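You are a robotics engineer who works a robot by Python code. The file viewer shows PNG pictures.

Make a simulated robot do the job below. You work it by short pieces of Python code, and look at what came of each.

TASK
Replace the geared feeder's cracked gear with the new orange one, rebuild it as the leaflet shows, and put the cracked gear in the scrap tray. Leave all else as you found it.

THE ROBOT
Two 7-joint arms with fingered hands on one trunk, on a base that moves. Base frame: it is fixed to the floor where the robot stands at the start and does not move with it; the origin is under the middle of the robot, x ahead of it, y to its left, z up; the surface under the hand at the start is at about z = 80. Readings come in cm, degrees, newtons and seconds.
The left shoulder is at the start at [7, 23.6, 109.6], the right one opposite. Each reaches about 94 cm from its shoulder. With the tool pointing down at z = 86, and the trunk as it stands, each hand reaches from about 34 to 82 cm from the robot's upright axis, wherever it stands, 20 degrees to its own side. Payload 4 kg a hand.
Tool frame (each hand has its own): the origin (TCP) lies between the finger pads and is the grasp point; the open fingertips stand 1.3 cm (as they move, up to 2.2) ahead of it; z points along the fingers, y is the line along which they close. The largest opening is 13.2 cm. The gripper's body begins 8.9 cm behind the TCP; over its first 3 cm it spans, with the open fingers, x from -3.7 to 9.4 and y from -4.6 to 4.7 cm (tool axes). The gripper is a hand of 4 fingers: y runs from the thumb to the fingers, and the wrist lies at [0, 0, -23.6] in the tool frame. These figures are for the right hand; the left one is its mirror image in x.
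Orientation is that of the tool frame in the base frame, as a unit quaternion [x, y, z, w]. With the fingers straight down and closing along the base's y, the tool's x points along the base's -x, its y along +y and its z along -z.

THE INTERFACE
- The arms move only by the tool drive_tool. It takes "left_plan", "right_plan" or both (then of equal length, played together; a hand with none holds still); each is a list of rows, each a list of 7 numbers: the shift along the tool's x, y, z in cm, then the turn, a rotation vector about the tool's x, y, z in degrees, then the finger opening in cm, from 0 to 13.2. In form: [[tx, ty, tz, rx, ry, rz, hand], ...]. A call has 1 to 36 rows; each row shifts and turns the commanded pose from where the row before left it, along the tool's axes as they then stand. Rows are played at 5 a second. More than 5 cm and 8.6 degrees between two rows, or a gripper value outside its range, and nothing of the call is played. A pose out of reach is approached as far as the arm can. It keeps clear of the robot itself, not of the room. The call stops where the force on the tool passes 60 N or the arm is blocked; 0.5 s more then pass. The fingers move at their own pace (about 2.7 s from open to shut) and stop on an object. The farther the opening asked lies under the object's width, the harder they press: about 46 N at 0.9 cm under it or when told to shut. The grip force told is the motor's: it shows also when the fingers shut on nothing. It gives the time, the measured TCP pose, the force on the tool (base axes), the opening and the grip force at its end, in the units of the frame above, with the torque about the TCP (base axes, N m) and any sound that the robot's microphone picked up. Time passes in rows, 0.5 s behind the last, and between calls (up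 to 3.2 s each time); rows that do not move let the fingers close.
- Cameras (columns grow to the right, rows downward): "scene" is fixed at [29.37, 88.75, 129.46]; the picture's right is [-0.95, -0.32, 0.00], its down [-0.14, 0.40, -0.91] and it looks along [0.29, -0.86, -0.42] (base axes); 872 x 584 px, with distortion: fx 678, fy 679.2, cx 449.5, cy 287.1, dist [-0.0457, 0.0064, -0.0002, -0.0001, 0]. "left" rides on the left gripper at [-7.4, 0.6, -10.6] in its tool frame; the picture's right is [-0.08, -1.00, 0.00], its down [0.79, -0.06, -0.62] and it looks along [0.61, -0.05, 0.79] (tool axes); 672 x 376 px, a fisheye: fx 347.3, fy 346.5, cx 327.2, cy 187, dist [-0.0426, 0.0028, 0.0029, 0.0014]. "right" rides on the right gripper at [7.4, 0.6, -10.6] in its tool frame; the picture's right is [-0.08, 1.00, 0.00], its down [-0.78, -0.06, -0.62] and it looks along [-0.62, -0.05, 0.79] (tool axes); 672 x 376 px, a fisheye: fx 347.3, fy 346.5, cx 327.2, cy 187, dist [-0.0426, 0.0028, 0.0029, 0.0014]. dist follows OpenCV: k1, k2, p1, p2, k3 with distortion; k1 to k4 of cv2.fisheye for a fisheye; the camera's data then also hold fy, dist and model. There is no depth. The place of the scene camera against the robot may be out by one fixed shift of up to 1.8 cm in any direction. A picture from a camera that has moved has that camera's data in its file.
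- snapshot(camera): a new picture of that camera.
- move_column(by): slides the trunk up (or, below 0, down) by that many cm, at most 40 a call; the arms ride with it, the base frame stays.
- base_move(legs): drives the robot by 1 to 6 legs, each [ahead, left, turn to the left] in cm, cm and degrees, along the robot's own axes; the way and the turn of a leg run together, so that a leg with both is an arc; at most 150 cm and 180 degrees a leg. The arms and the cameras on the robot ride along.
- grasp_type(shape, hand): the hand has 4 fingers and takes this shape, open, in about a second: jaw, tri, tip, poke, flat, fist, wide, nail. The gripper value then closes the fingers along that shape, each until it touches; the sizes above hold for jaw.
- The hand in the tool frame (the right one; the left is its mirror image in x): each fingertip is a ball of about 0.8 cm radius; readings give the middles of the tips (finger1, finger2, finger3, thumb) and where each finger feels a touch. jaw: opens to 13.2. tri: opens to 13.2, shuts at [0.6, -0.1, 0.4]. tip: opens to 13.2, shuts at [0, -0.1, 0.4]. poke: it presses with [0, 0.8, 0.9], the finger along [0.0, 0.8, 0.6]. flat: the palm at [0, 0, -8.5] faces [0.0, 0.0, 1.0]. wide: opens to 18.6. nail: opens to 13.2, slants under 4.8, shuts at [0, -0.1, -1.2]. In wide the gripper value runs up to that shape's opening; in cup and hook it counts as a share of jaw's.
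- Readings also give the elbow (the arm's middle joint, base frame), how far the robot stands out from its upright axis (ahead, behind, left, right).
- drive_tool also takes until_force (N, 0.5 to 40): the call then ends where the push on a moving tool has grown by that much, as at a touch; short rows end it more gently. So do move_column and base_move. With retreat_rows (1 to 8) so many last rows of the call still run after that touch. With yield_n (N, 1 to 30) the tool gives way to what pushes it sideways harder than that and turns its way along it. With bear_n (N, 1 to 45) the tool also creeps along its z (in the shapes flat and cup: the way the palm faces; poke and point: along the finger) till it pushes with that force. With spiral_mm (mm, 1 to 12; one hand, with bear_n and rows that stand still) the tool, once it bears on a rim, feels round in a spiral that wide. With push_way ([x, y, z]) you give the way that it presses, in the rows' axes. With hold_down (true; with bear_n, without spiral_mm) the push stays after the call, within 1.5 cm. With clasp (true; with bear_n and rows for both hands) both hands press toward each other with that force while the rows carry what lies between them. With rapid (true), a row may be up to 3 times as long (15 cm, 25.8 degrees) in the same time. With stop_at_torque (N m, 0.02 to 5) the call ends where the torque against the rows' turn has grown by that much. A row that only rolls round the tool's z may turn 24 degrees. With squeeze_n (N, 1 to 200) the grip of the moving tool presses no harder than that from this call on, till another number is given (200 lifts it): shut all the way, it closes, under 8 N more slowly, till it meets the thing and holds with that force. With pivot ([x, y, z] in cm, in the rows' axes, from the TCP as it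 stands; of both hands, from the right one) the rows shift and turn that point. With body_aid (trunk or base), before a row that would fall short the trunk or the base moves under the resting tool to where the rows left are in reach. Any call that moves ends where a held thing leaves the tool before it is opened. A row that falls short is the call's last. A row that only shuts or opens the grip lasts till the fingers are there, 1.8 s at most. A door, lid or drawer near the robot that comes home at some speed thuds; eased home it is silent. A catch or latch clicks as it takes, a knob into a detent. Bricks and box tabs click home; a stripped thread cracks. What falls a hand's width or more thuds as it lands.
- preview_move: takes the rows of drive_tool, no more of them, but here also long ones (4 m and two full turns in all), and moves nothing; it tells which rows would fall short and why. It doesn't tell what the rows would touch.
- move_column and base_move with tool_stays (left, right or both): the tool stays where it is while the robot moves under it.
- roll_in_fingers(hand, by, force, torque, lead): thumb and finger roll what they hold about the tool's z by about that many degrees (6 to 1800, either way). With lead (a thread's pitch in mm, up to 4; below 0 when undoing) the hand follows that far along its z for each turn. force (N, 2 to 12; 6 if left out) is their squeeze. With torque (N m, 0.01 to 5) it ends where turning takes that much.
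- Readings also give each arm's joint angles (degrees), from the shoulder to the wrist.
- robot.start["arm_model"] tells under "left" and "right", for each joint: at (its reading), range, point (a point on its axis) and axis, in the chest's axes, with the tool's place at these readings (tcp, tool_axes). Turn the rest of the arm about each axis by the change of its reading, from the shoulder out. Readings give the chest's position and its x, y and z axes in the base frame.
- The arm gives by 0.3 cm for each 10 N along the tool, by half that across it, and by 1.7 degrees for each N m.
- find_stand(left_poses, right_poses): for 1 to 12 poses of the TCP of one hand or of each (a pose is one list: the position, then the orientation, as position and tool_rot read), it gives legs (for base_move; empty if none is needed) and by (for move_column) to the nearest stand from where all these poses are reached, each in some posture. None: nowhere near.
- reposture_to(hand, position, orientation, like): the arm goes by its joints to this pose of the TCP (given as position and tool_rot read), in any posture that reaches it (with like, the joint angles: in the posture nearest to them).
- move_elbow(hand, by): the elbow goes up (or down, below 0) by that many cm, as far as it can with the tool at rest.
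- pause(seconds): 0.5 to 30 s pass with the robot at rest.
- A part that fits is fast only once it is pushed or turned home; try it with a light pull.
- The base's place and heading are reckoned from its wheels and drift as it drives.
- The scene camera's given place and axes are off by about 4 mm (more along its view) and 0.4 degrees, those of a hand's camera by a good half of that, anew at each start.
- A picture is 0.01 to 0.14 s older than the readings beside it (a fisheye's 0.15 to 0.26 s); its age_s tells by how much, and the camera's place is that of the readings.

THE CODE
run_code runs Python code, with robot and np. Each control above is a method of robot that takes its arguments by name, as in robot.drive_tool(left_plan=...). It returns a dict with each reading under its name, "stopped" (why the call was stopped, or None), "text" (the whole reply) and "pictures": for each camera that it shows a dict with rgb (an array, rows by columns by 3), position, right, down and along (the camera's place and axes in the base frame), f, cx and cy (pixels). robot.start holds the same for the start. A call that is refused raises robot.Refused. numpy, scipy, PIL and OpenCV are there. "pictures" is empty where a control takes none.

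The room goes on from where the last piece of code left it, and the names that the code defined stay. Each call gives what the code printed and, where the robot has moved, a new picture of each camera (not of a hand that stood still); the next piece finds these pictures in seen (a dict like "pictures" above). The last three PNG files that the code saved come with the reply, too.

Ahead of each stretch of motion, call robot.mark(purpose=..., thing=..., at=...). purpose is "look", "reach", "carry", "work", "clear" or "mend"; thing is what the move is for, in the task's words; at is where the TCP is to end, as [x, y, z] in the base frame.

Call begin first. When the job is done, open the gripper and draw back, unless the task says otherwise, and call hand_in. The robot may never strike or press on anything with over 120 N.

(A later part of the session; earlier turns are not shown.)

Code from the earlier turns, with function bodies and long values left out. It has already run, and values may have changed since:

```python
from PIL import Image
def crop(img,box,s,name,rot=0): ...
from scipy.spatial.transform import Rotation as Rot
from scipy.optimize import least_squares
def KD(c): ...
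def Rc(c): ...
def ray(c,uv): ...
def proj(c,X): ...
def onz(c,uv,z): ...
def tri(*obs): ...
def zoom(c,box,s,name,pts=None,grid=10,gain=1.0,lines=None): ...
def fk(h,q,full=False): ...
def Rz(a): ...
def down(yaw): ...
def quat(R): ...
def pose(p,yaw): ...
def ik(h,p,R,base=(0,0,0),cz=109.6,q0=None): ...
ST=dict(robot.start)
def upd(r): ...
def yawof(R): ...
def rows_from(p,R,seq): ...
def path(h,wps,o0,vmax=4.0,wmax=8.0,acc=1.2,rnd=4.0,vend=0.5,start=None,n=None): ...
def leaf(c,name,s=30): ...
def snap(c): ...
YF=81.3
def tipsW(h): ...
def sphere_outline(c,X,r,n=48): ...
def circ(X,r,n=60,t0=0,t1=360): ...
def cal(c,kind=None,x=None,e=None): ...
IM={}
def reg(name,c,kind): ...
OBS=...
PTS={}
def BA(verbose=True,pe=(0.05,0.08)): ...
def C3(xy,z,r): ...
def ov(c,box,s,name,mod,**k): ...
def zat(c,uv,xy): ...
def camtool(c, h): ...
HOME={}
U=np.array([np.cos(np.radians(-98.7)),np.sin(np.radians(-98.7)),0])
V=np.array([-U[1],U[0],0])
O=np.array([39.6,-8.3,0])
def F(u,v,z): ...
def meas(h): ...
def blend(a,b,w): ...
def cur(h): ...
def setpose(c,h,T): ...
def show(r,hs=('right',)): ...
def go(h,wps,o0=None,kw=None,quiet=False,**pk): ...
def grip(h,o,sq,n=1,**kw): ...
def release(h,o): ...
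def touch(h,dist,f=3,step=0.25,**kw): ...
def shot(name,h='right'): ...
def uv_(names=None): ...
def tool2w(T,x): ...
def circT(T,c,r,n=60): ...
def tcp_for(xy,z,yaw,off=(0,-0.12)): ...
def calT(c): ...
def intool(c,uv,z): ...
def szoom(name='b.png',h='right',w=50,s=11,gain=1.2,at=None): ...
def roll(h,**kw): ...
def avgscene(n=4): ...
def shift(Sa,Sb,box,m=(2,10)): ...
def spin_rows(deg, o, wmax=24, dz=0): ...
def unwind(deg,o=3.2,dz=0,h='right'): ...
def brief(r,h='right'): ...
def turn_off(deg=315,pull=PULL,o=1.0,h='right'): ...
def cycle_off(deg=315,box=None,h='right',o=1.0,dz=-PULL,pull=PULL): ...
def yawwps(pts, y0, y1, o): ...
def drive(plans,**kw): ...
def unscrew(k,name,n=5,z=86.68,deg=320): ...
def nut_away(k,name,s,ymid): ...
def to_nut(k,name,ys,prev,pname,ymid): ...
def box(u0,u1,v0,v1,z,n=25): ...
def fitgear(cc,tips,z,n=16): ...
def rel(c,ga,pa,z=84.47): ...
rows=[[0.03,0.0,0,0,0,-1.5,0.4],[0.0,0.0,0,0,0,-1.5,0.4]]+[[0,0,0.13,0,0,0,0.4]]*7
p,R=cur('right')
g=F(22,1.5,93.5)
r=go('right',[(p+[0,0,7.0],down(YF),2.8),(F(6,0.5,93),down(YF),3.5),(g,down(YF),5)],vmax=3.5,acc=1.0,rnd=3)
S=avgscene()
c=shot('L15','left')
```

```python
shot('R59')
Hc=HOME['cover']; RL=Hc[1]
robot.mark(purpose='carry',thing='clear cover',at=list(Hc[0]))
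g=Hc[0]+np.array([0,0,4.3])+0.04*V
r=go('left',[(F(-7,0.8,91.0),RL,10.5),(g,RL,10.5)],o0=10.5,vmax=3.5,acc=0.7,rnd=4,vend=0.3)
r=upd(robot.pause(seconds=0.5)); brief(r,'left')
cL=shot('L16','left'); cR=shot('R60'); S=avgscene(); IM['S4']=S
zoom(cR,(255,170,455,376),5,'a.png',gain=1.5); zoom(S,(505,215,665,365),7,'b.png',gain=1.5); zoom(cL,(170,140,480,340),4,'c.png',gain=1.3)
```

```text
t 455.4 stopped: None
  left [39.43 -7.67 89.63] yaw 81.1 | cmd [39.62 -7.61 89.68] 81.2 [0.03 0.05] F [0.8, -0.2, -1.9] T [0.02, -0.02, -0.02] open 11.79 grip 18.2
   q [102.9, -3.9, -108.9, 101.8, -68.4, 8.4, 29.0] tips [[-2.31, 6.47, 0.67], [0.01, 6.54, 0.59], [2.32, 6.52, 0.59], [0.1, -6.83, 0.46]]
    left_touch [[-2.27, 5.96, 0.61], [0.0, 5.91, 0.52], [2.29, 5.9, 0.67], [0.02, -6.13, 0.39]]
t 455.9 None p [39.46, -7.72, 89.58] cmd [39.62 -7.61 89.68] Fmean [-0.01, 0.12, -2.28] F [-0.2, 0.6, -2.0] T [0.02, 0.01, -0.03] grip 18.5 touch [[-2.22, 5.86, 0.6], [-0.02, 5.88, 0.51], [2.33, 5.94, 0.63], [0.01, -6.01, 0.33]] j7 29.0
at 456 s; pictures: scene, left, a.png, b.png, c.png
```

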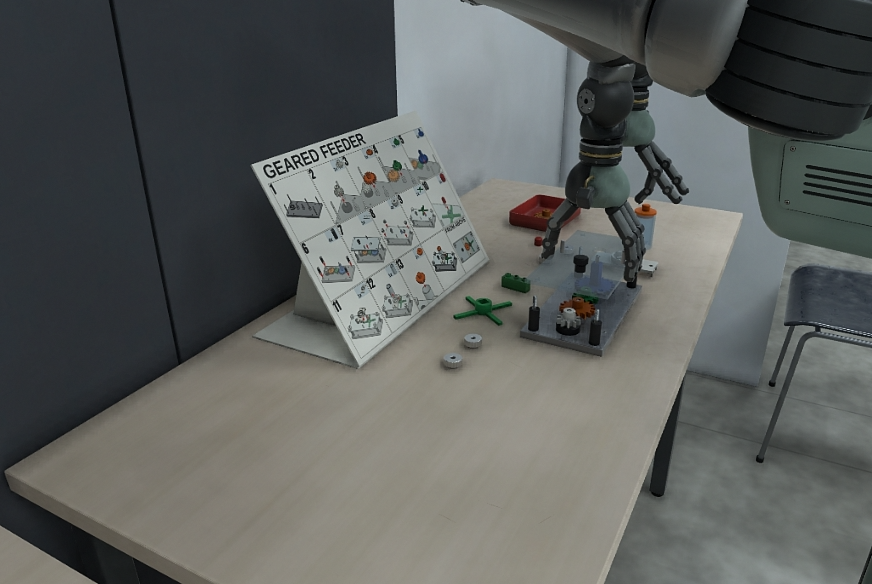

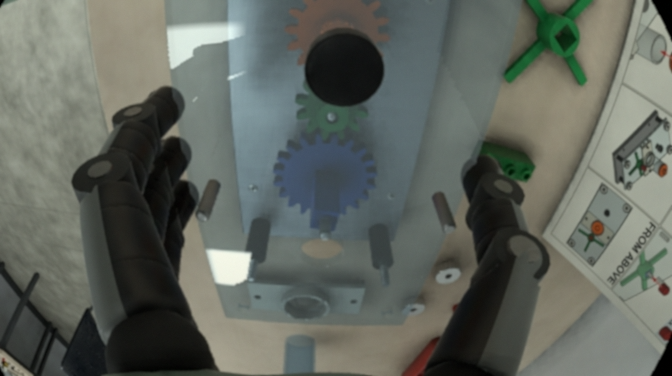

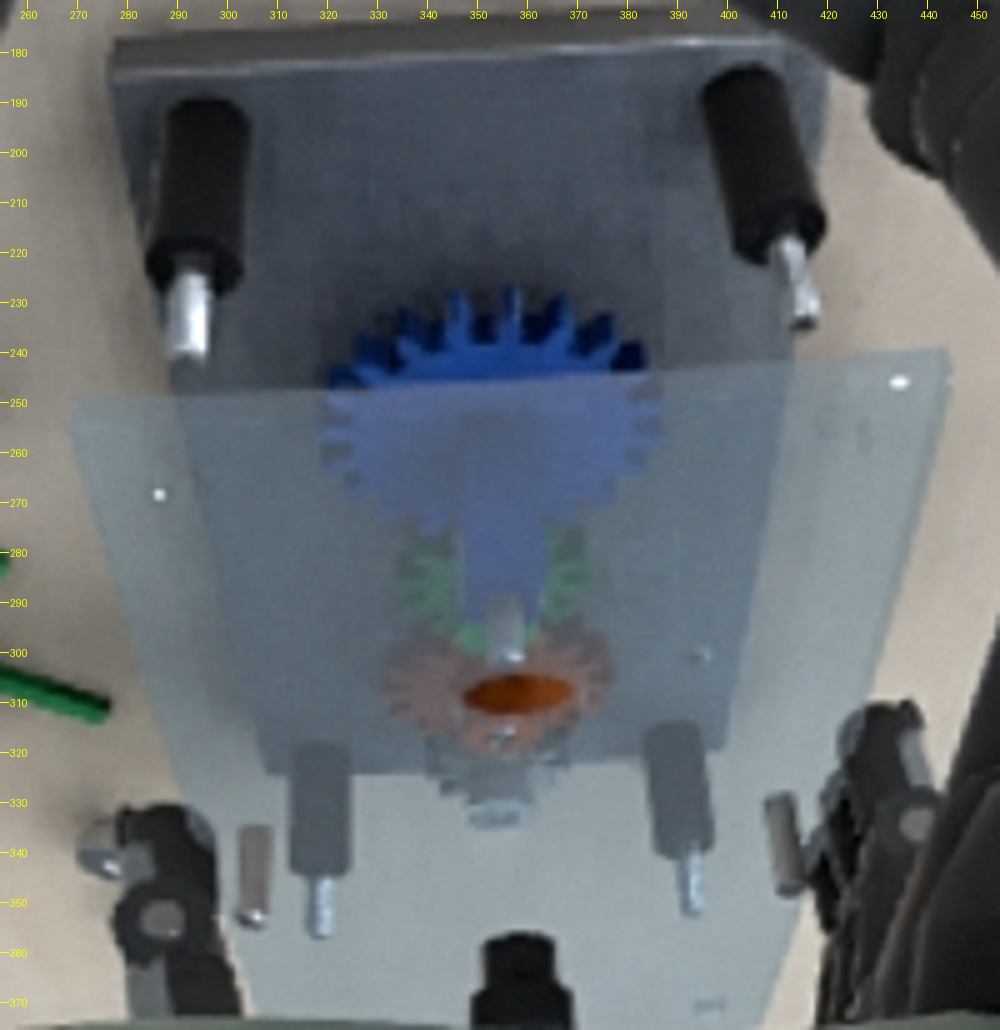

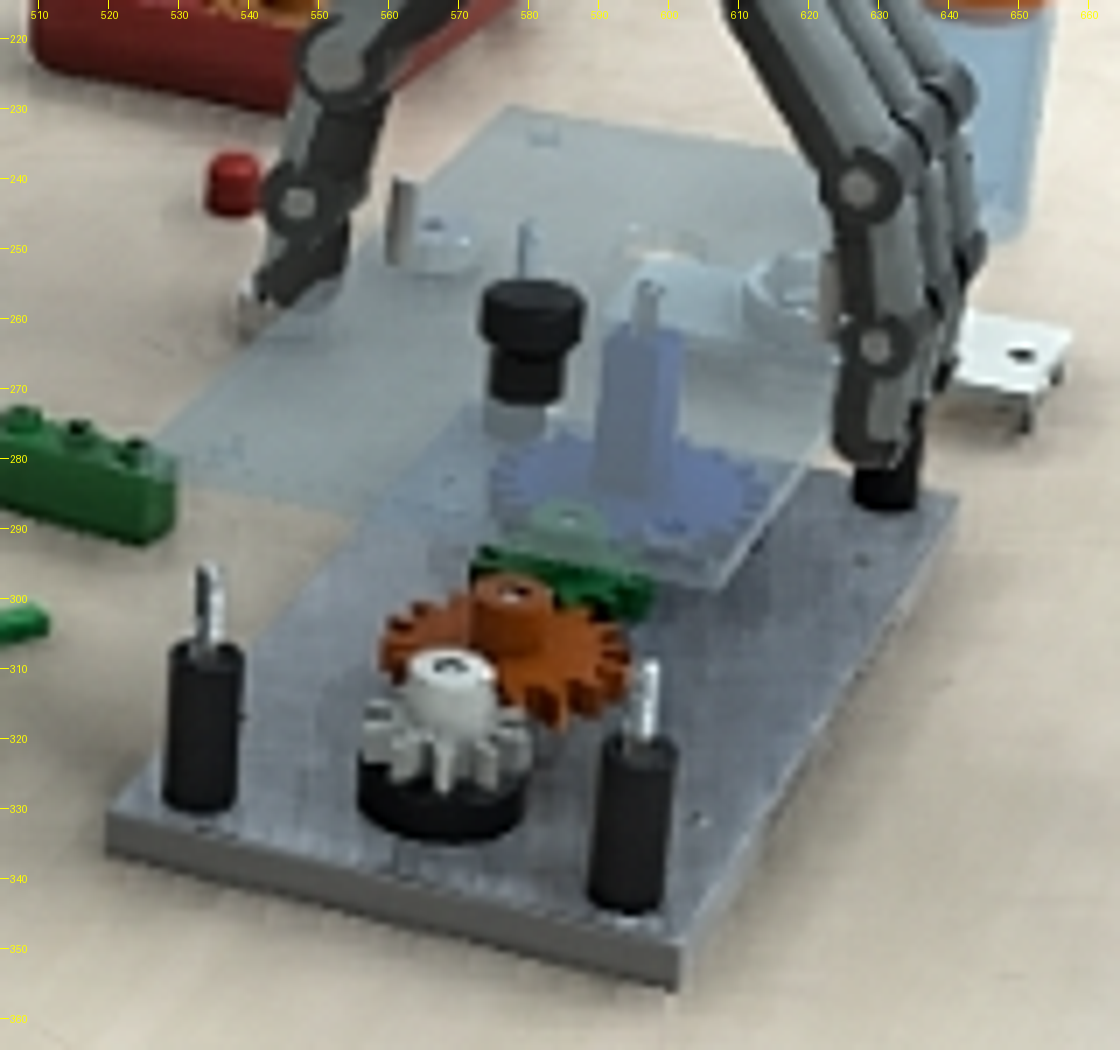

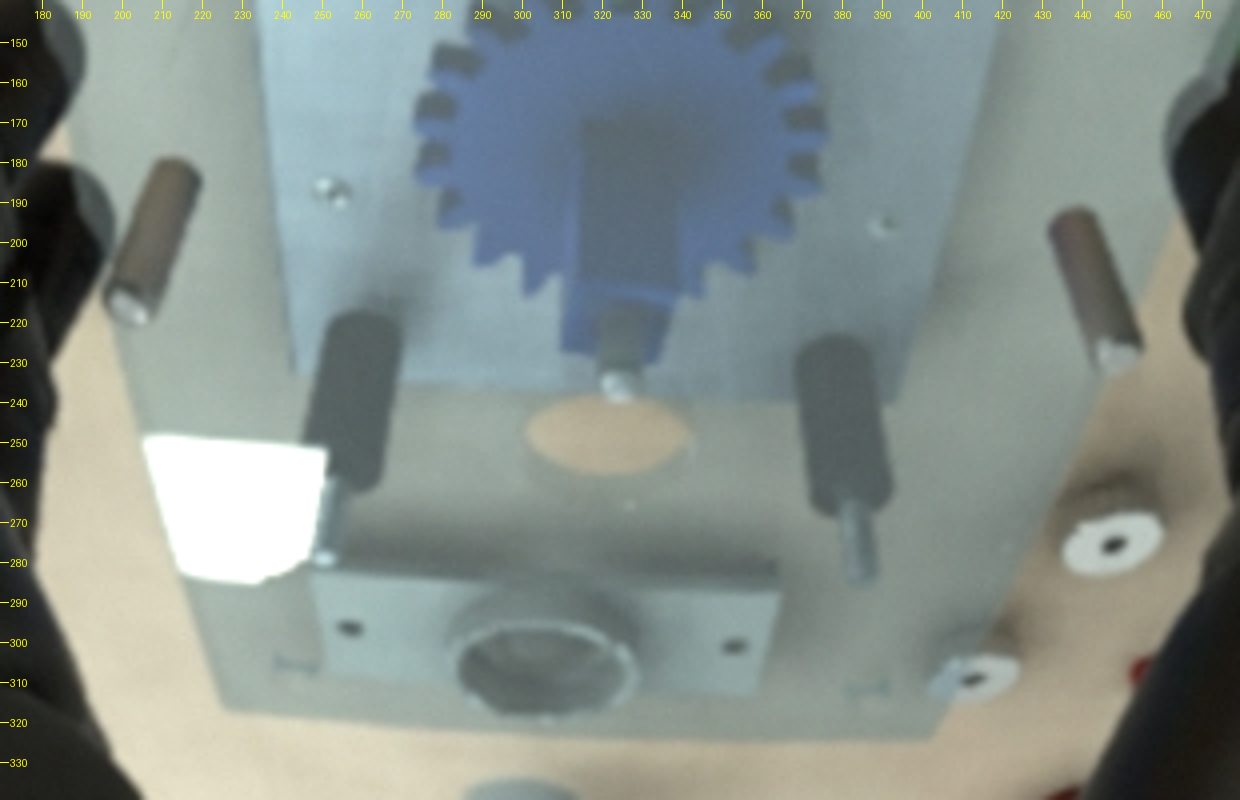

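```python
OBS['stA']['R60']=(318.6,356); OBS['stB']['R60']=(393.2,351.5)
OBS['stC'].update({'R60':(291.7,240.3),'L16':(385,283.5),'S':(579.6,247.3)}); OBS['stD']={'R60':(415.5,233.7),'L16':(250.5,278.5),'S':(634.5,255.7)}
OBS['axtop'].update({'R60':(356.3,300.5),'L16':(324,235.5)}); OBS['scrD']['L16']=(252.5,187.3); OBS['scrC']['L16']=(390,195.5); OBS['gax']['L16']=(331,116.3)
BA(False); uv_(['stA','stB','stC','stD','A','B','C','D','axtop','dowF','dowN','dowFb','dowNb','knob'])
for k in ('R60','L16'):
    cc=cal(IM[k]); print(k,IM[k]['err'],[(n,np.round(proj(cc,PTS[n])-OBS[n][k],1).tolist()) for n in OBS if k in OBS[n]])
zoom(IM['L12'],(170,140,480,340),4,'c.png',gain=1.3)
zoom(IM['L12'],(280,0,420,140),5,'a.png',gain=1.3);zoom(IM['L16'],(280,0,420,140),5,'b.png',gain=1.3)
```

```text
stA u -10.58 v 4.56 z 86.55
stB u -10.64 v -4.56 z 86.56
stC u 10.67 v 4.68 z 86.54
stD u 10.72 v -4.51 z 86.68
A u -10.73 v 4.60 z 86.54
B u -10.73 v -4.57 z 86.55
C u 10.58 v 4.65 z 86.53
D u 10.59 v -4.52 z 86.54
axtop u 4.42 v 0.06 z 88.21
dowF u 0.45 v 4.84 z 87.21
dowN u 0.52 v -4.73 z 87.22
dowFb u 0.45 v 4.82 z 85.23
dowNb u 0.51 v -4.72 z 85.31
knob u -5.45 v 0.07 z 87.31
R60 [ 0.01 -0.01 -0.    0.02  0.03 -0.  ] [('axtop', [-0.2, 1.0]), ('stC', [0.0, -0.5]), ('stA', [0.3, -0.6]), ('stB', [0.2, -0.0]), ('stD', [0.0, -0.0])]
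L16 [ 0.01  0.01 -0.   -0.01  0.02  0.  ] [('scrD', [0.5, -0.0]), ('scrC', [0.5, -0.2]), ('axtop', [-0.2, 0.2]), ('gax', [0.0, 0.2]), ('stC', [-0.0, -0.1]), ('stD', [-0.3, 0.2])]
at 456 s; pictures: c.png, a.png, b.png
```

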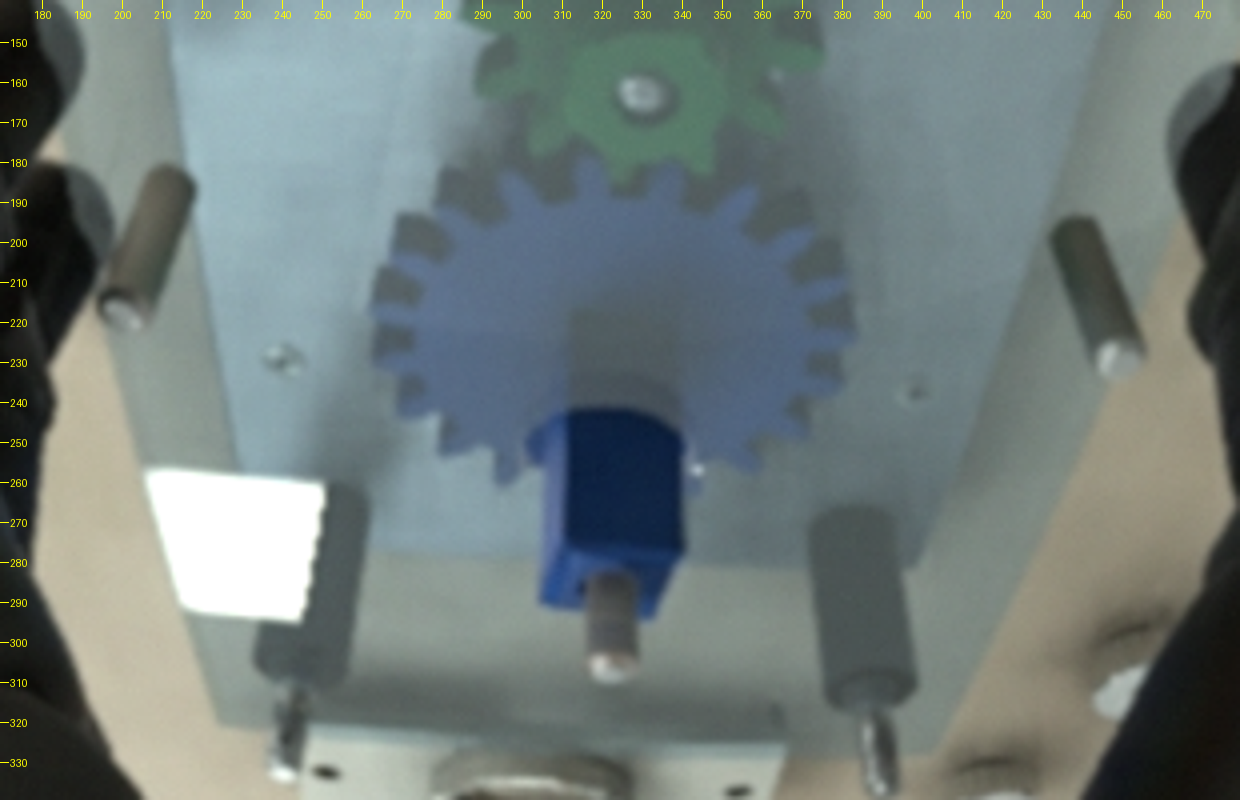

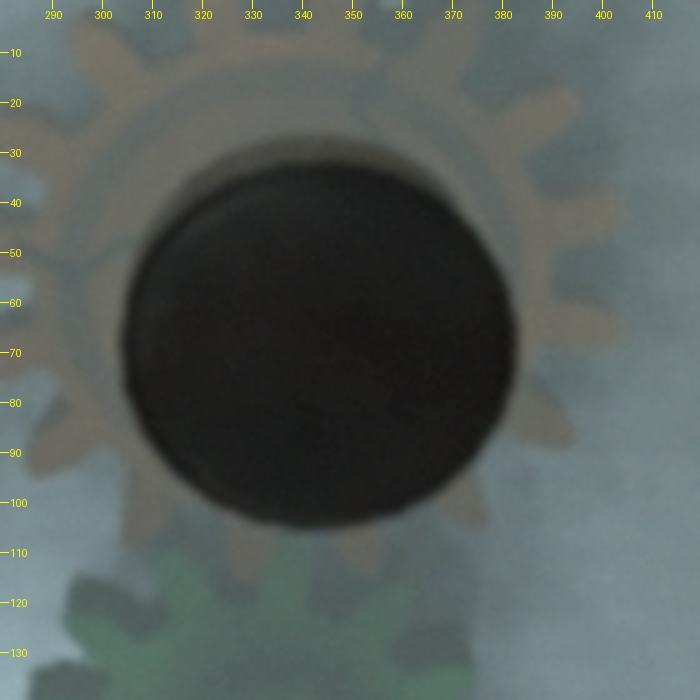

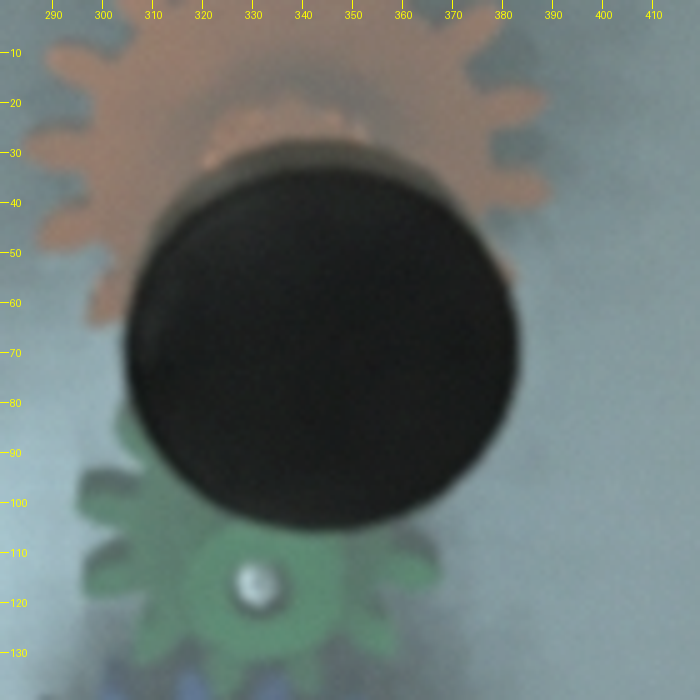

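```python
OBS['stC']['L12']=(389.5,335); OBS['stD']['L12']=(241,332); OBS['axtop']['L12']=(322.5,306); OBS['gax']['L12']=(329.7,162.7); OBS['scrD']['L12']=(240.5,229.3); OBS['scrC']['L12']=(398.5,237.3)
OBS['dowN']['L12']=(200,218); OBS['dowF']['L12']=(449.5,229); OBS['knob']['L12']=(343.4,68.5)
BA(False)
c12=cal(IM['L12']); c16=cal(IM['L16']); c60=cal(IM['R60']); cS=cal(IM['S4'],'scene')
print([(n,np.round(proj(c12,PTS[n])-OBS[n]['L12'],1).tolist()) for n in OBS if 'L12' in OBS[n]])
M={'knob':onz(c12,(343.4,68.5),87.31),'dN':onz(c12,(200,218),87.21),'dF':onz(c12,(449.5,229),87.21),'dNb':onz(c12,(212.5,185.5),85.25),'dFb':onz(c12,(437.5,198),85.25),'cD':onz(c12,(224,320.5),85.2),'cC':onz(c12,(403,328.3),85.2)}
for k,v in M.items(): print(k,np.round([(v-O)@U,(v-O)@V,v[2]],2))
def coverfit(obs):
    C0=F(0,0,85)
    def T(x,P): return Rot.from_rotvec(np.radians(x[3]*U+x[4]*V+x[5]*np.array([0,0,1.]))).apply(P-C0)+C0+x[0]*U+x[1]*V+[0,0,x[2]]
    def f(x): return np.concatenate([(proj(c,T(x,P))-np.array(uv))/s for c,P,uv,s in obs])
    s=least_squares(f,[0,0,4,0,0,0],loss='soft_l1'); 
    print('du dv dz rotU rotV rotZ',np.round(s.x,2),'sd',np.round(np.sqrt(np.diag(np.linalg.inv(s.jac.T@s.jac))),2)); print(np.round(f(s.x).reshape(-1,2),1).tolist()); return s.x
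oL=[(c16,M[k],uv,0.6) for k,uv in dict(knob=(344,69.3),dN=(201.5,215.5),dF=(449,228),dNb=(213.5,183.7),dFb=(437.3,196),cD=(225,317),cC=(402.5,324.5)).items()]
hz=lambda n,z:np.r_[PTS[n][:2],z]
oR=[(c60,M['dF'],(305,353),.8),(c60,M['dN'],(412.5,347),.8),(c60,M['cC']-[0,0,.5],(268.3,249.5),.8),(c60,M['cD']-[0,0,.5],(444.3,239),.8),(c60,hz('axtop',84.95),(358,308.3),.8),(c60,hz('stD',84.95),(423.5,256),1.5),(c60,hz('stB',84.95),(396.5,370.5),1.)]
oS=[(cS,hz('stA',84.95),(536.7,279),.8),(cS,hz('stB',84.95),(600.3,289.5),.8),(cS,hz('stC',84.95),(582,234),.8),(cS,M['knob'],(580.3,256.7),.6),(cS,M['dF'],(562,240.3),.6),(cS,M['cC'],(577,229.5),.8)]
coverfit(oL); coverfit(oR+oS); x=coverfit(oL+oR+oS)
```

```text
[('dowF', [0.3, 0.3]), ('dowN', [1.1, -0.3]), ('knob', [0.7, -0.0]), ('scrD', [0.3, -0.0]), ('scrC', [-0.6, 0.2]), ('axtop', [-1.4, -0.4]), ('gax', [-0.3, -0.0]), ('stC', [0.5, 1.2]), ('stD', [-0.7, 0.3])]
knob [-5.44  0.04 87.31]
dN [ 0.56 -4.8  87.21]
dF [ 0.43  4.81 87.21]
dNb [ 0.51 -4.79 85.25]
dFb [ 0.48  4.8  85.25]
cD [12.09 -6.02 85.2 ]
cC [12.02  6.03 85.2 ]
du dv dz rotU rotV rotZ [ 0.05 -0.06  4.08 -0.01  0.89 -0.02] sd [0.02 0.01 0.03 0.2  0.19 0.09]
[[0.1, -0.1], [-0.2, 1.1], [-0.1, -0.8], [0.3, -0.3], [-0.1, 0.5], [-0.2, -0.6], [0.2, 0.3]]
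du dv dz rotU rotV rotZ [ 0.08 -0.1   4.11 -0.76  0.81  0.12] sd [0.09 0.03 0.04 0.57 0.3  0.21]
[[-0.1, 1.0], [0.9, 1.1], [-0.0, -1.7], [1.3, -0.7], [-0.5, 0.7], [-0.8, 0.2], [0.1, 0.0], [0.7, 0.1], [-0.5, 2.0], [-0.5, 0.3], [-0.2, 0.5], [-0.3, -0.4], [-0.7, -0.4]]
du dv dz rotU rotV rotZ [ 0.05 -0.07  4.09 -0.1   0.9  -0.02] sd [0.02 0.01 0.02 0.18 0.15 0.09]
[[0.1, -0.2], [-0.4, 1.4], [-0.1, -1.0], [0.0, -0.1], [-0.2, 0.4], [-0.4, -0.3], [0.1, 0.2], [-0.1, 1.5], [0.7, 0.4], [-0.1, -1.1], [0.7, -1.5], [-0.8, 0.7], [-1.0, -0.2], [-0.5, -0.2], [0.2, -0.3], [-1.1, 2.5], [-0.6, 0.2], [-0.5, 0.7], [-0.4, -0.7], [-0.7, -0.5]]
at 456 s; pictures: none, as the robot has not moved
```

```python
p,R=cur('left'); R2=Rot.from_rotvec(np.radians(-0.9*V+0.05*U)).as_matrix()@R
g=p-0.05*U+0.07*V+np.array([0,0,-1.85])
r=go('left',[(g,R2,10.5)],o0=10.5,vmax=0.5,vend=0.3,kw=dict(until_force=3))
r=upd(robot.pause(seconds=0.5)); brief(r,'left')
cL=shot('L17','left'); cR=shot('R61'); S=avgscene(); IM['S5']=S
zoom(cR,(255,200,455,376),5,'a.png',gain=1.5); zoom(S,(505,215,665,365),7,'b.png',gain=1.5); zoom(cL,(170,140,480,340),4,'c.png',gain=1.3)
```

```text
t 458.0 stopped: None
  left [39.6  -7.52 87.6 ] yaw 80.9 | cmd [39.68 -7.56 87.79] 81.2 [-0.06 -0.84] F [-0.5, 0.2, -2.5] T [-0.01, -0.02, 0.03] open 11.79 grip 17.8
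   q [100.8, -3.2, -110.4, 102.0, -66.6, 5.7, 28.4] tips [[-2.31, 6.47, 0.67], [0.01, 6.54, 0.59], [2.32, 6.52, 0.59], [0.1, -6.83, 0.46]]
    left_touch [[-2.22, 5.94, 0.57], [0.02, 5.93, 0.5], [2.3, 5.87, 0.58], [0.01, -6.08, 0.44]]
t 458.5 None p [39.63, -7.5, 87.62] cmd [39.68 -7.56 87.79] Fmean [0.09, 0.14, -2.18] F [-0.3, 0.5, -1.8] T [-0.01, 0.0, -0.02] grip 17.9 touch [[-2.26, 5.94, 0.56], [-0.03, 5.91, 0.46], [2.35, 5.87, 0.63], [0.04, -6.03, 0.44]] j7 28.3
at 459 s; pictures: scene, left, a.png, b.png, c.png
```

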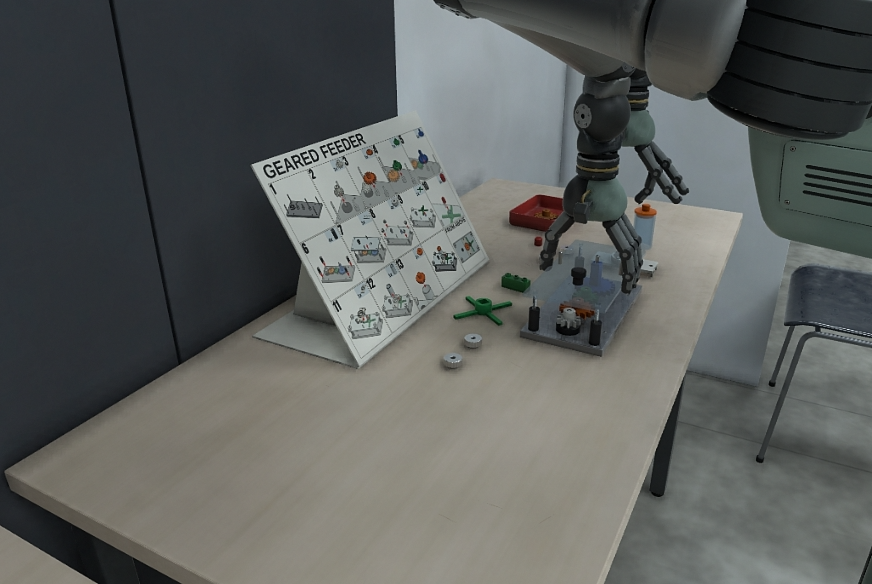

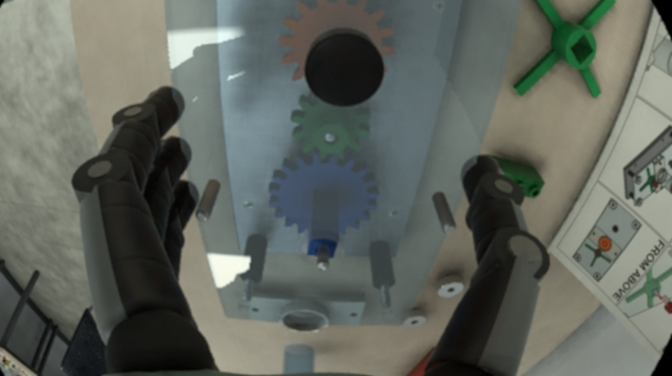

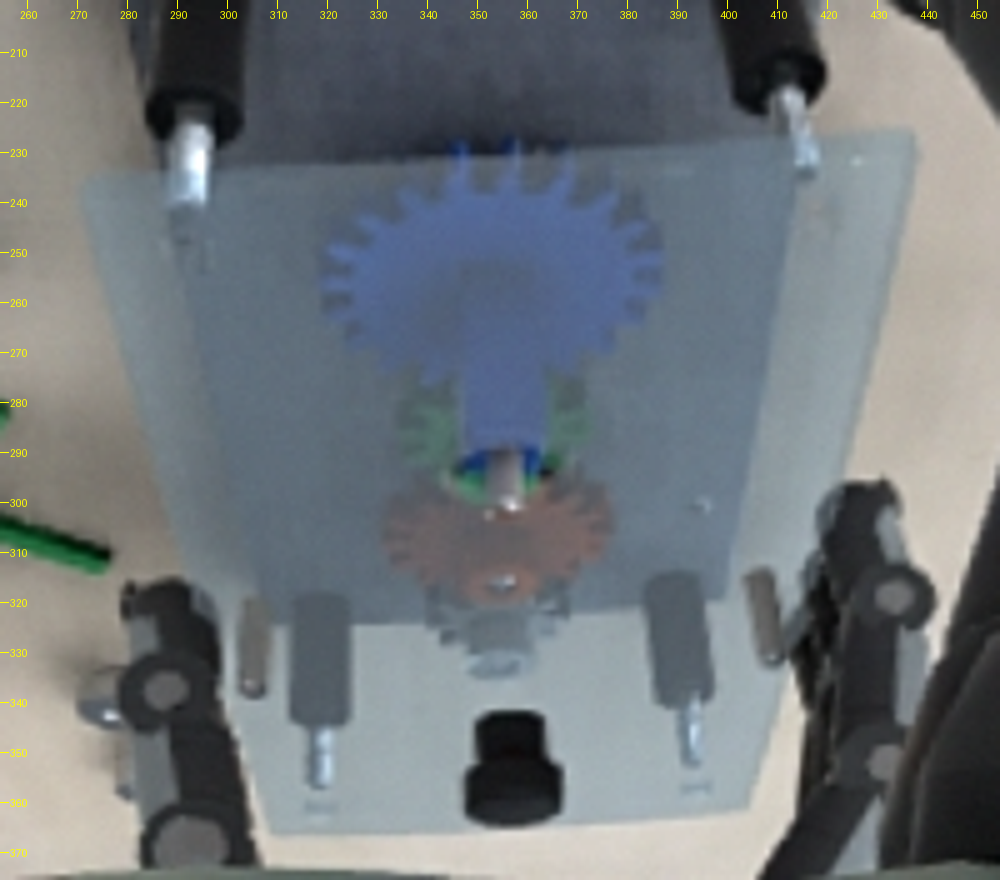

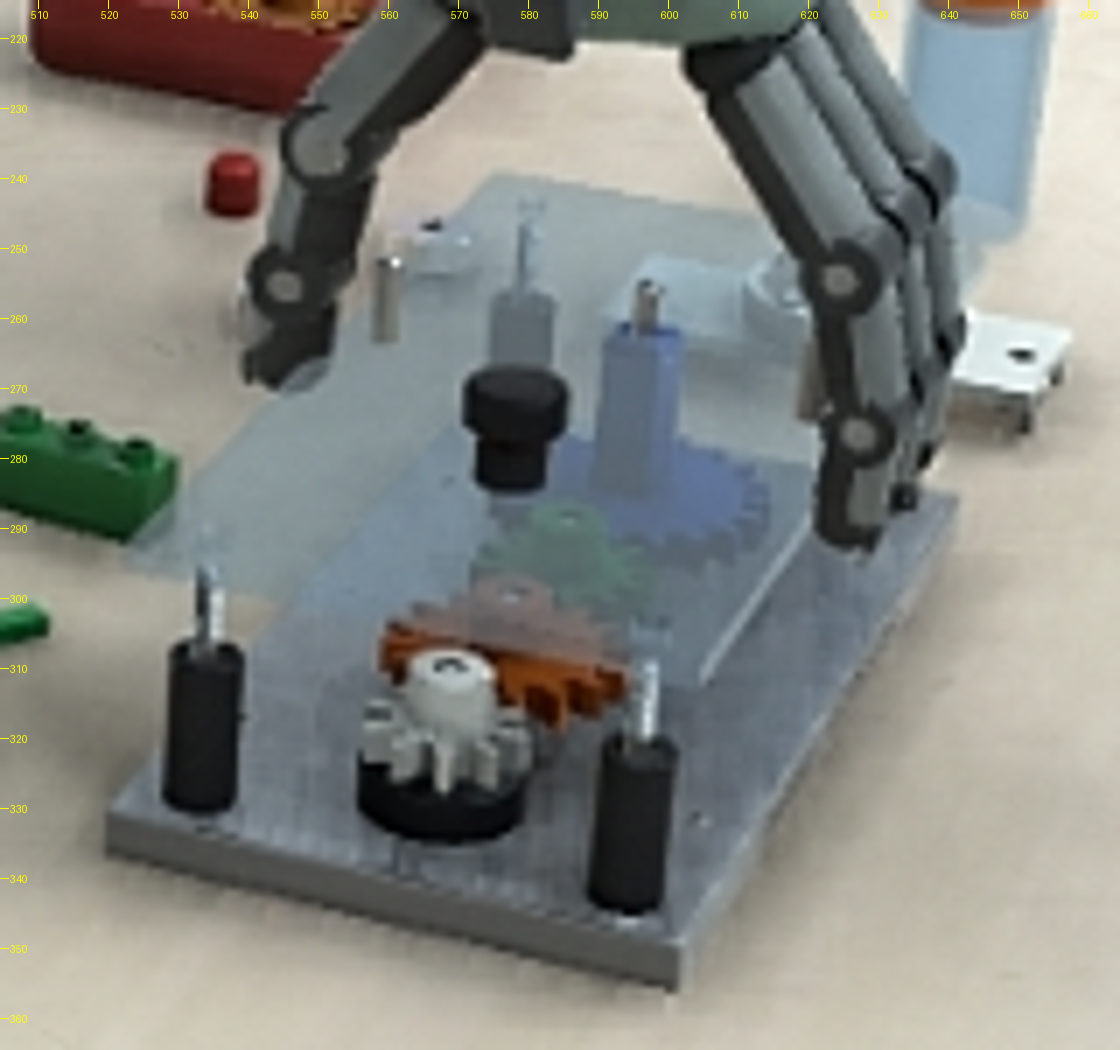

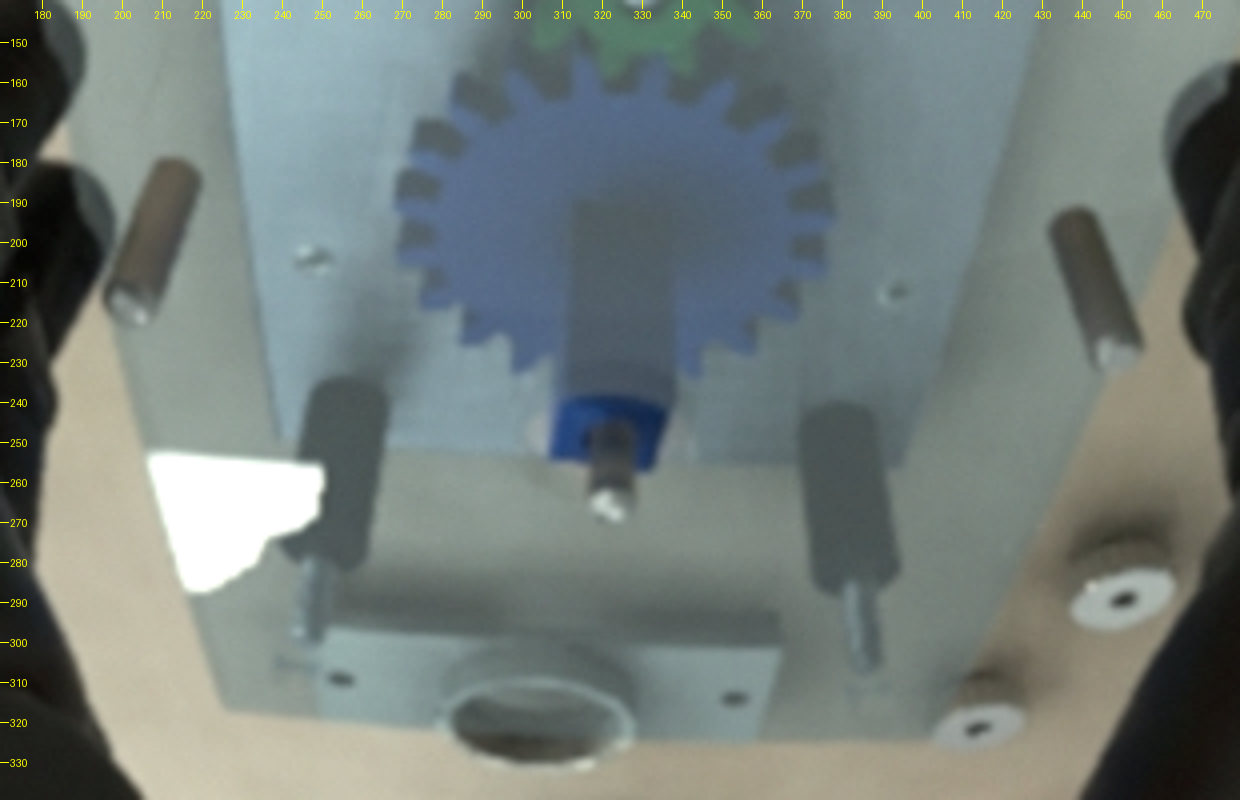

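```python
for n,uv in dict(stD=(246.3,297),stC=(386.3,304),axtop=(322,265.5),gax=(330,137),scrD=(247.7,204),scrC=(392.7,212.5)).items(): OBS[n]['L17']=uv
BA(False); c17=cal(IM['L17']); print([(n,np.round(proj(c17,PTS[n])-OBS[n]['L17'],1).tolist()) for n in OBS if 'L17' in OBS[n]],IM['L17']['err'])
c60=cal(IM['R60']); cS=cal(IM['S4'],'scene')
oL=[(c17,)+o[1:] for o in oL]
oR=[(c60,M['dF'],(305,337.5),.8),(c60,M['dN'],(409.3,331),.8),(c60,M['cC']-[0,0,.5],(270.7,236),.8),(c60,M['cD']-[0,0,.5],(437.5,225),.8),(c60,hz('stA',84.95),(318.6,361),.8),(c60,hz('stD',84.95),(418,241.5),1.5),(c60,hz('stB',84.95),(393.8,357),.8),(c60,hz('stC',84.95),(292,249),1.5)]
oS=[(cS,hz('stB',84.95),(597.3,303.5),.8),(cS,hz('stC',84.95),(580.2,244.3),.8),(cS,M['knob'],(578.2,268.7),.6),(cS,M['dF'],(559.7,251.5),.6),(cS,M['cC'],(575.5,239.3),.8)]
coverfit(oL); coverfit(oR+oS); x=coverfit(oL+oR+oS)
```

```text
[('scrD', [0.1, -0.1]), ('scrC', [0.3, -0.4]), ('axtop', [-0.1, -0.5]), ('gax', [-0.3, -0.8]), ('stC', [-0.1, 0.2]), ('stD', [-0.1, 2.4])] [-0.01 -0.02 -0.02  0.   -0.01 -0.01]
du dv dz rotU rotV rotZ [-0.1   0.    2.22 -0.02 -0.03 -0.06] sd [0.02 0.01 0.03 0.2  0.19 0.09]
[[0.1, -0.1], [-0.2, 1.1], [-0.1, -0.8], [0.3, -0.3], [-0.1, 0.5], [-0.2, -0.6], [0.2, 0.3]]
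du dv dz rotU rotV rotZ [-0.22 -0.    2.3  -0.45  0.11  0.01] sd [0.08 0.03 0.05 0.55 0.28 0.19]
[[0.1, 1.1], [0.1, 1.7], [0.0, -2.6], [0.8, -0.7], [0.5, 0.1], [-1.0, 0.3], [0.1, 0.6], [-0.2, -0.2], [-0.2, 1.5], [-0.4, -0.5], [-0.6, 1.6], [0.3, -0.2], [-0.9, -0.8]]
du dv dz rotU rotV rotZ [-0.13  0.    2.27 -0.09  0.13 -0.05] sd [0.02 0.01 0.02 0.19 0.15 0.09]
[[0.3, -0.5], [-0.9, 1.7], [0.6, -0.5], [-0.4, -0.1], [0.5, 0.5], [-0.4, -0.6], [0.4, 0.1], [0.1, 0.5], [0.3, 0.4], [-0.1, -3.8], [0.9, -2.6], [0.3, -0.3], [-0.9, -0.7], [-0.1, -0.3], [-0.2, -0.8], [-0.2, 1.8], [-0.2, -0.7], [-0.2, 1.6], [0.7, -0.4], [-0.6, -1.0]]
at 459 s; pictures: none, as the robot has not moved
```

```python
p,R=cur('left'); g=p+0.09*U
seq=[(g+[0,0,-d],R,10.5) for d in [0.1,0.3,0.5,0.7,1.0,1.3,1.6,1.9,2.1,2.3,2.5,2.65]]
r=drive({'left':rows_from(p,R,seq)},until_force=4); show(r,('left',))
r=upd(robot.pause(seconds=0.5)); brief(r,'left')
cL=shot('L18','left'); cR=shot('R62'); S=avgscene(); IM['S6']=S
zoom(cR,(255,190,455,376),5,'a.png',gain=1.5); zoom(S,(505,225,665,365),7,'b.png',gain=1.5); zoom(cL,(170,140,480,340),4,'c.png',gain=1.3)
```

```text
t 461.6 stopped: stopped in row 12 (left hand): the force on the tool changed by as much as was asked; the commanded pose now lies on the row's line, as far along as the tool got
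  left [39.63 -7.81 85.41] yaw 81.1 | cmd [39.66 -7.68 85.41] 81.2 [-0.05 -0.85] F [-0.1, 1.1, -0.1] T [0.0, -0.08, 0.0] open 11.78 grip 18.4
   q [98.4, -4.1, -112.3, 100.1, -65.4, 3.7, 27.3] tips [[-2.29, 6.4, 0.68], [-0.07, 6.42, 0.61], [2.3, 6.4, 0.61], [0.1, -6.83, 0.46]]
    left_touch [[-2.27, 5.85, 0.62], [-0.05, 5.9, 0.62], [2.34, 5.92, 0.63], [-0.01, -6.14, 0.42]]
t 462.1 None p [39.58, -7.65, 85.44] cmd [39.66 -7.68 85.41] Fmean [0.19, -0.13, -0.54] F [0.1, 0.0, -1.0] T [-0.01, -0.05, 0.03] grip 18.4 touch [[-2.21, 5.92, 0.58], [-0.01, 5.85, 0.6], [2.28, 5.91, 0.59], [0.05, -6.01, 0.51]] j7 27.4
at 462 s; pictures: scene, left, a.png, b.png, c.png
```

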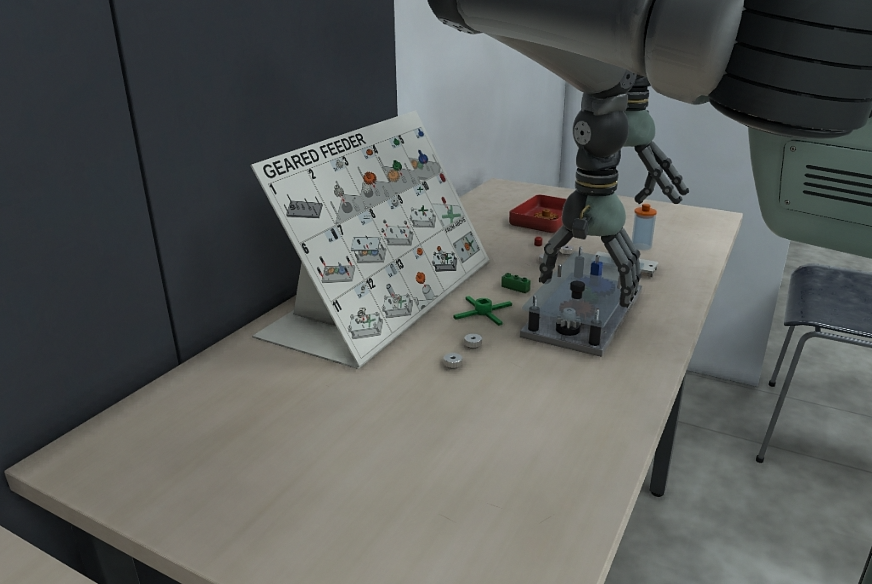

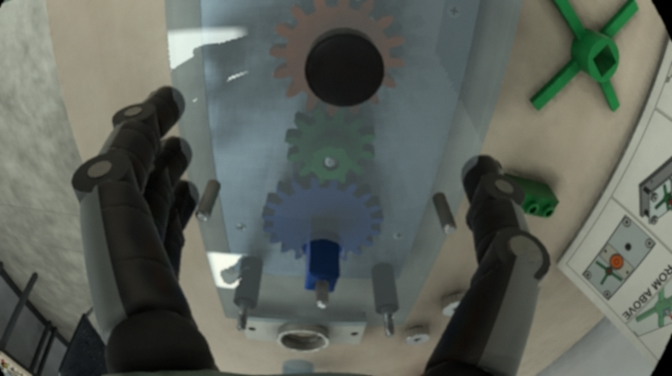

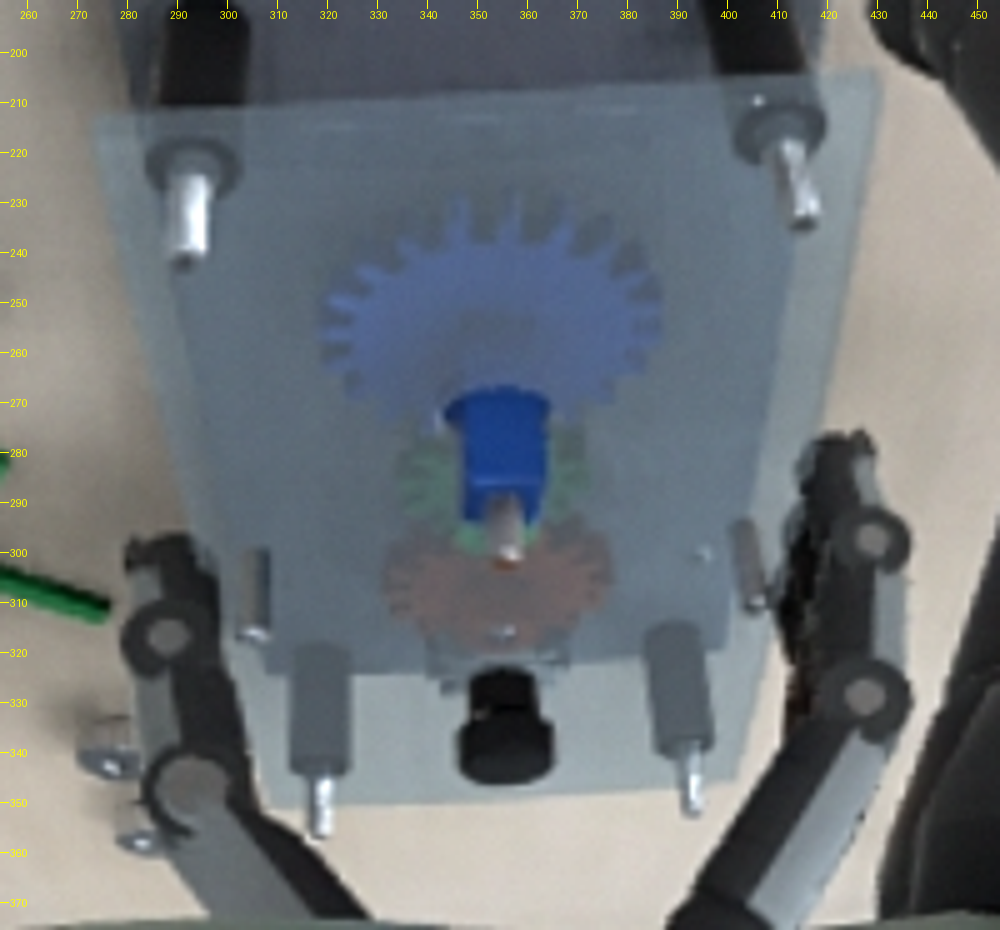

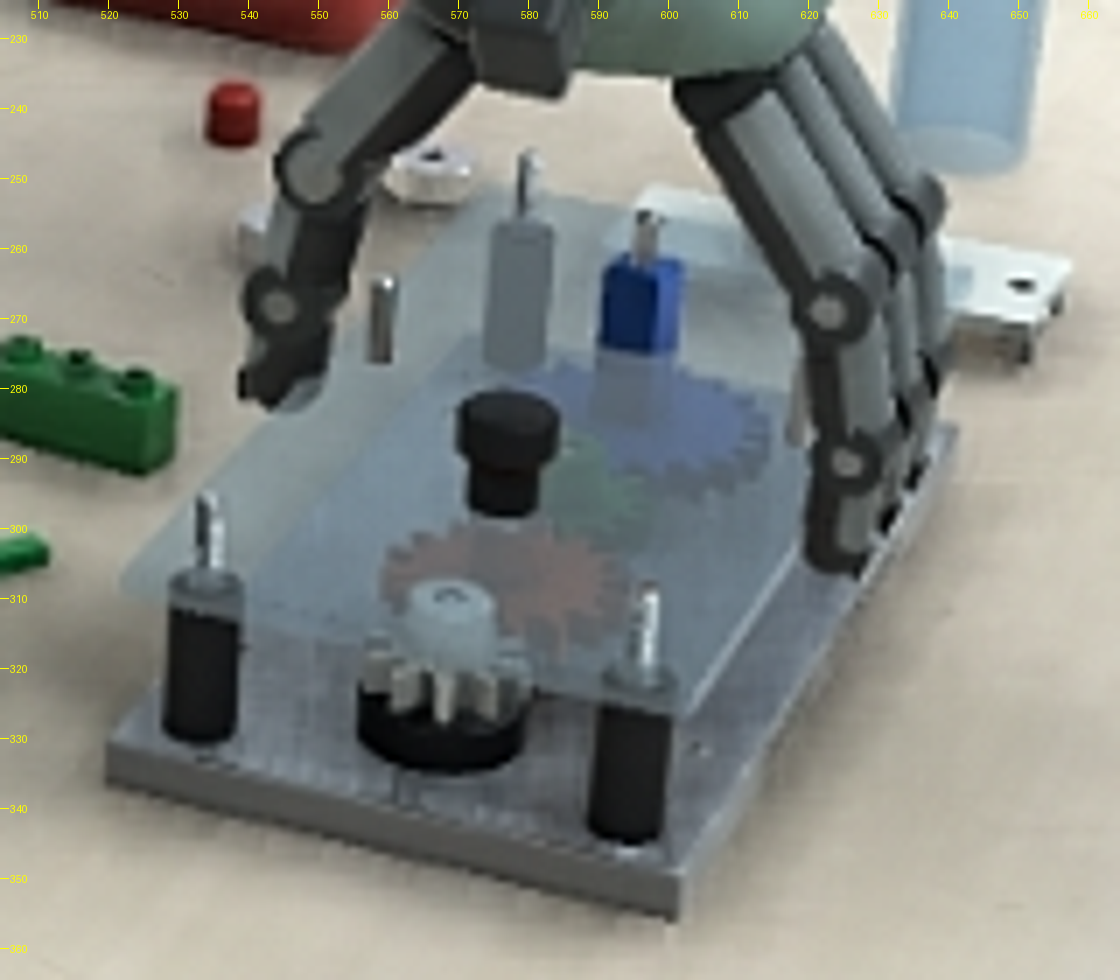

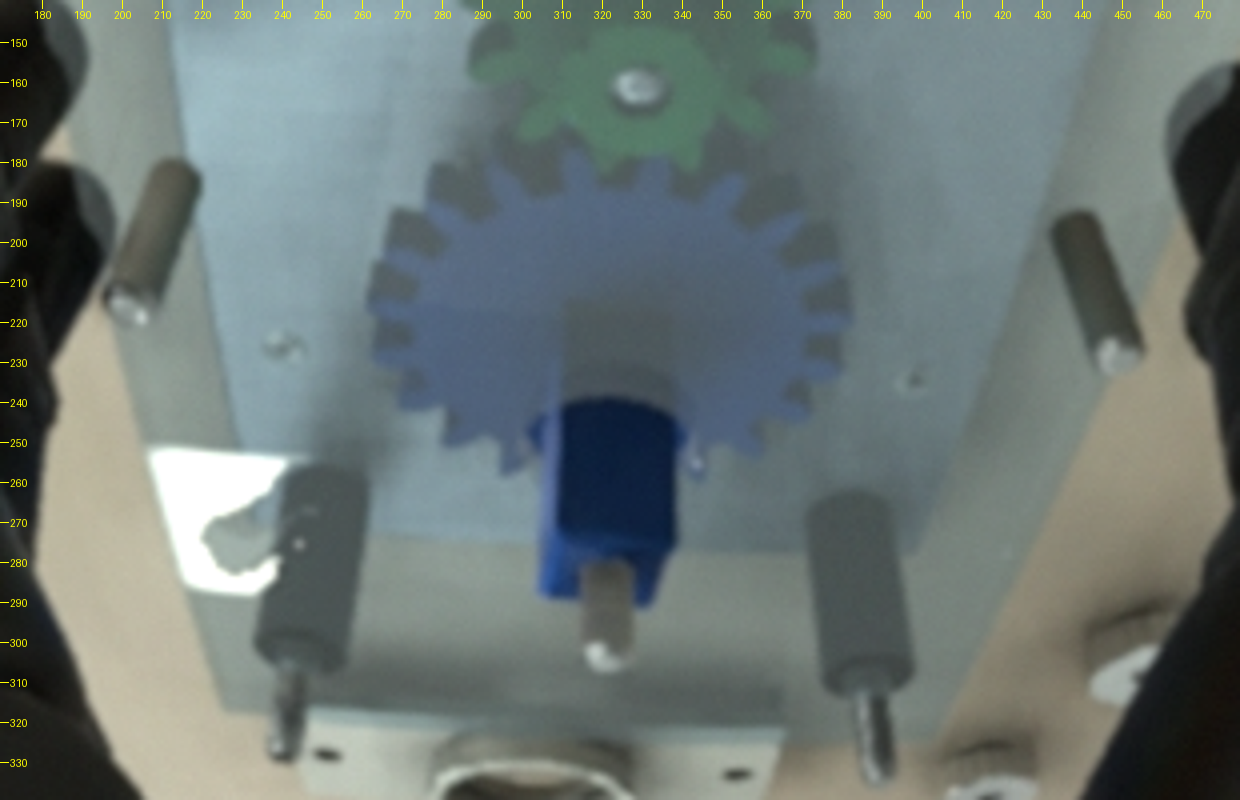

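```python
p,R=cur('left'); gl=np.array([56.5,36.5,98.0])
robot.mark(purpose='clear',thing='clear cover',at=list(gl))
r=drive({'left':[[0,0,0,0,0,0,13.2]]}); show(r,('left',))
rows=path('left',[(p+[0,0,8.5],down(YF),13.2),(gl,down(YF),13.2)],13.2,vmax=4,acc=1.0,rnd=3.5)
t=robot.preview_move(left_plan=rows)['text'].split('\n')[0]; print(t)
if ST['left_finger_force']<1 and t.startswith('every'):
    r=drive({'left':rows}); show(r,('left',))
cR=shot('R63'); S=avgscene(); IM['S7']=S
zoom(S,(505,225,665,365),7,'b.png',gain=1.5); zoom(cR,(100,30,260,180),6,'a.png',gain=1.3)
```

```text
t 463.9 stopped: None
  left [39.58 -7.65 85.46] yaw 81.1 | cmd [39.66 -7.68 85.41] 81.2 [-0.05 -0.85] F [-1.0, -1.3, 0.2] T [0.01, 0.0, 0.02] open 13.19 grip 0.1
   q [98.4, -4.0, -112.2, 100.2, -65.4, 3.7, 27.3] tips [[-2.36, 7.39, 0.61], [0.09, 7.33, 0.58], [2.39, 7.29, 0.54], [-0.07, -7.45, 0.33]]
    left_mean force [-0.01, -0.07, -0.03]
every row is in reach
t 468.6 stopped: None
  left [56.39 36.65 98.11] yaw 80.9 | cmd [56.48 36.52 98.02] 81.2 [0.03 0.02] F [0.3, 0.6, 0.1] T [0.03, -0.04, -0.01] open 13.17 grip 0.0
   q [140.9, 74.3, -137.8, 127.9, -84.0, 10.4, -27.5] tips [[-2.36, 7.39, 0.61], [0.02, 7.34, 0.56], [2.33, 7.4, 0.49], [-0.07, -7.45, 0.33]]
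at 469 s; pictures: scene, left, b.png, a.png
```

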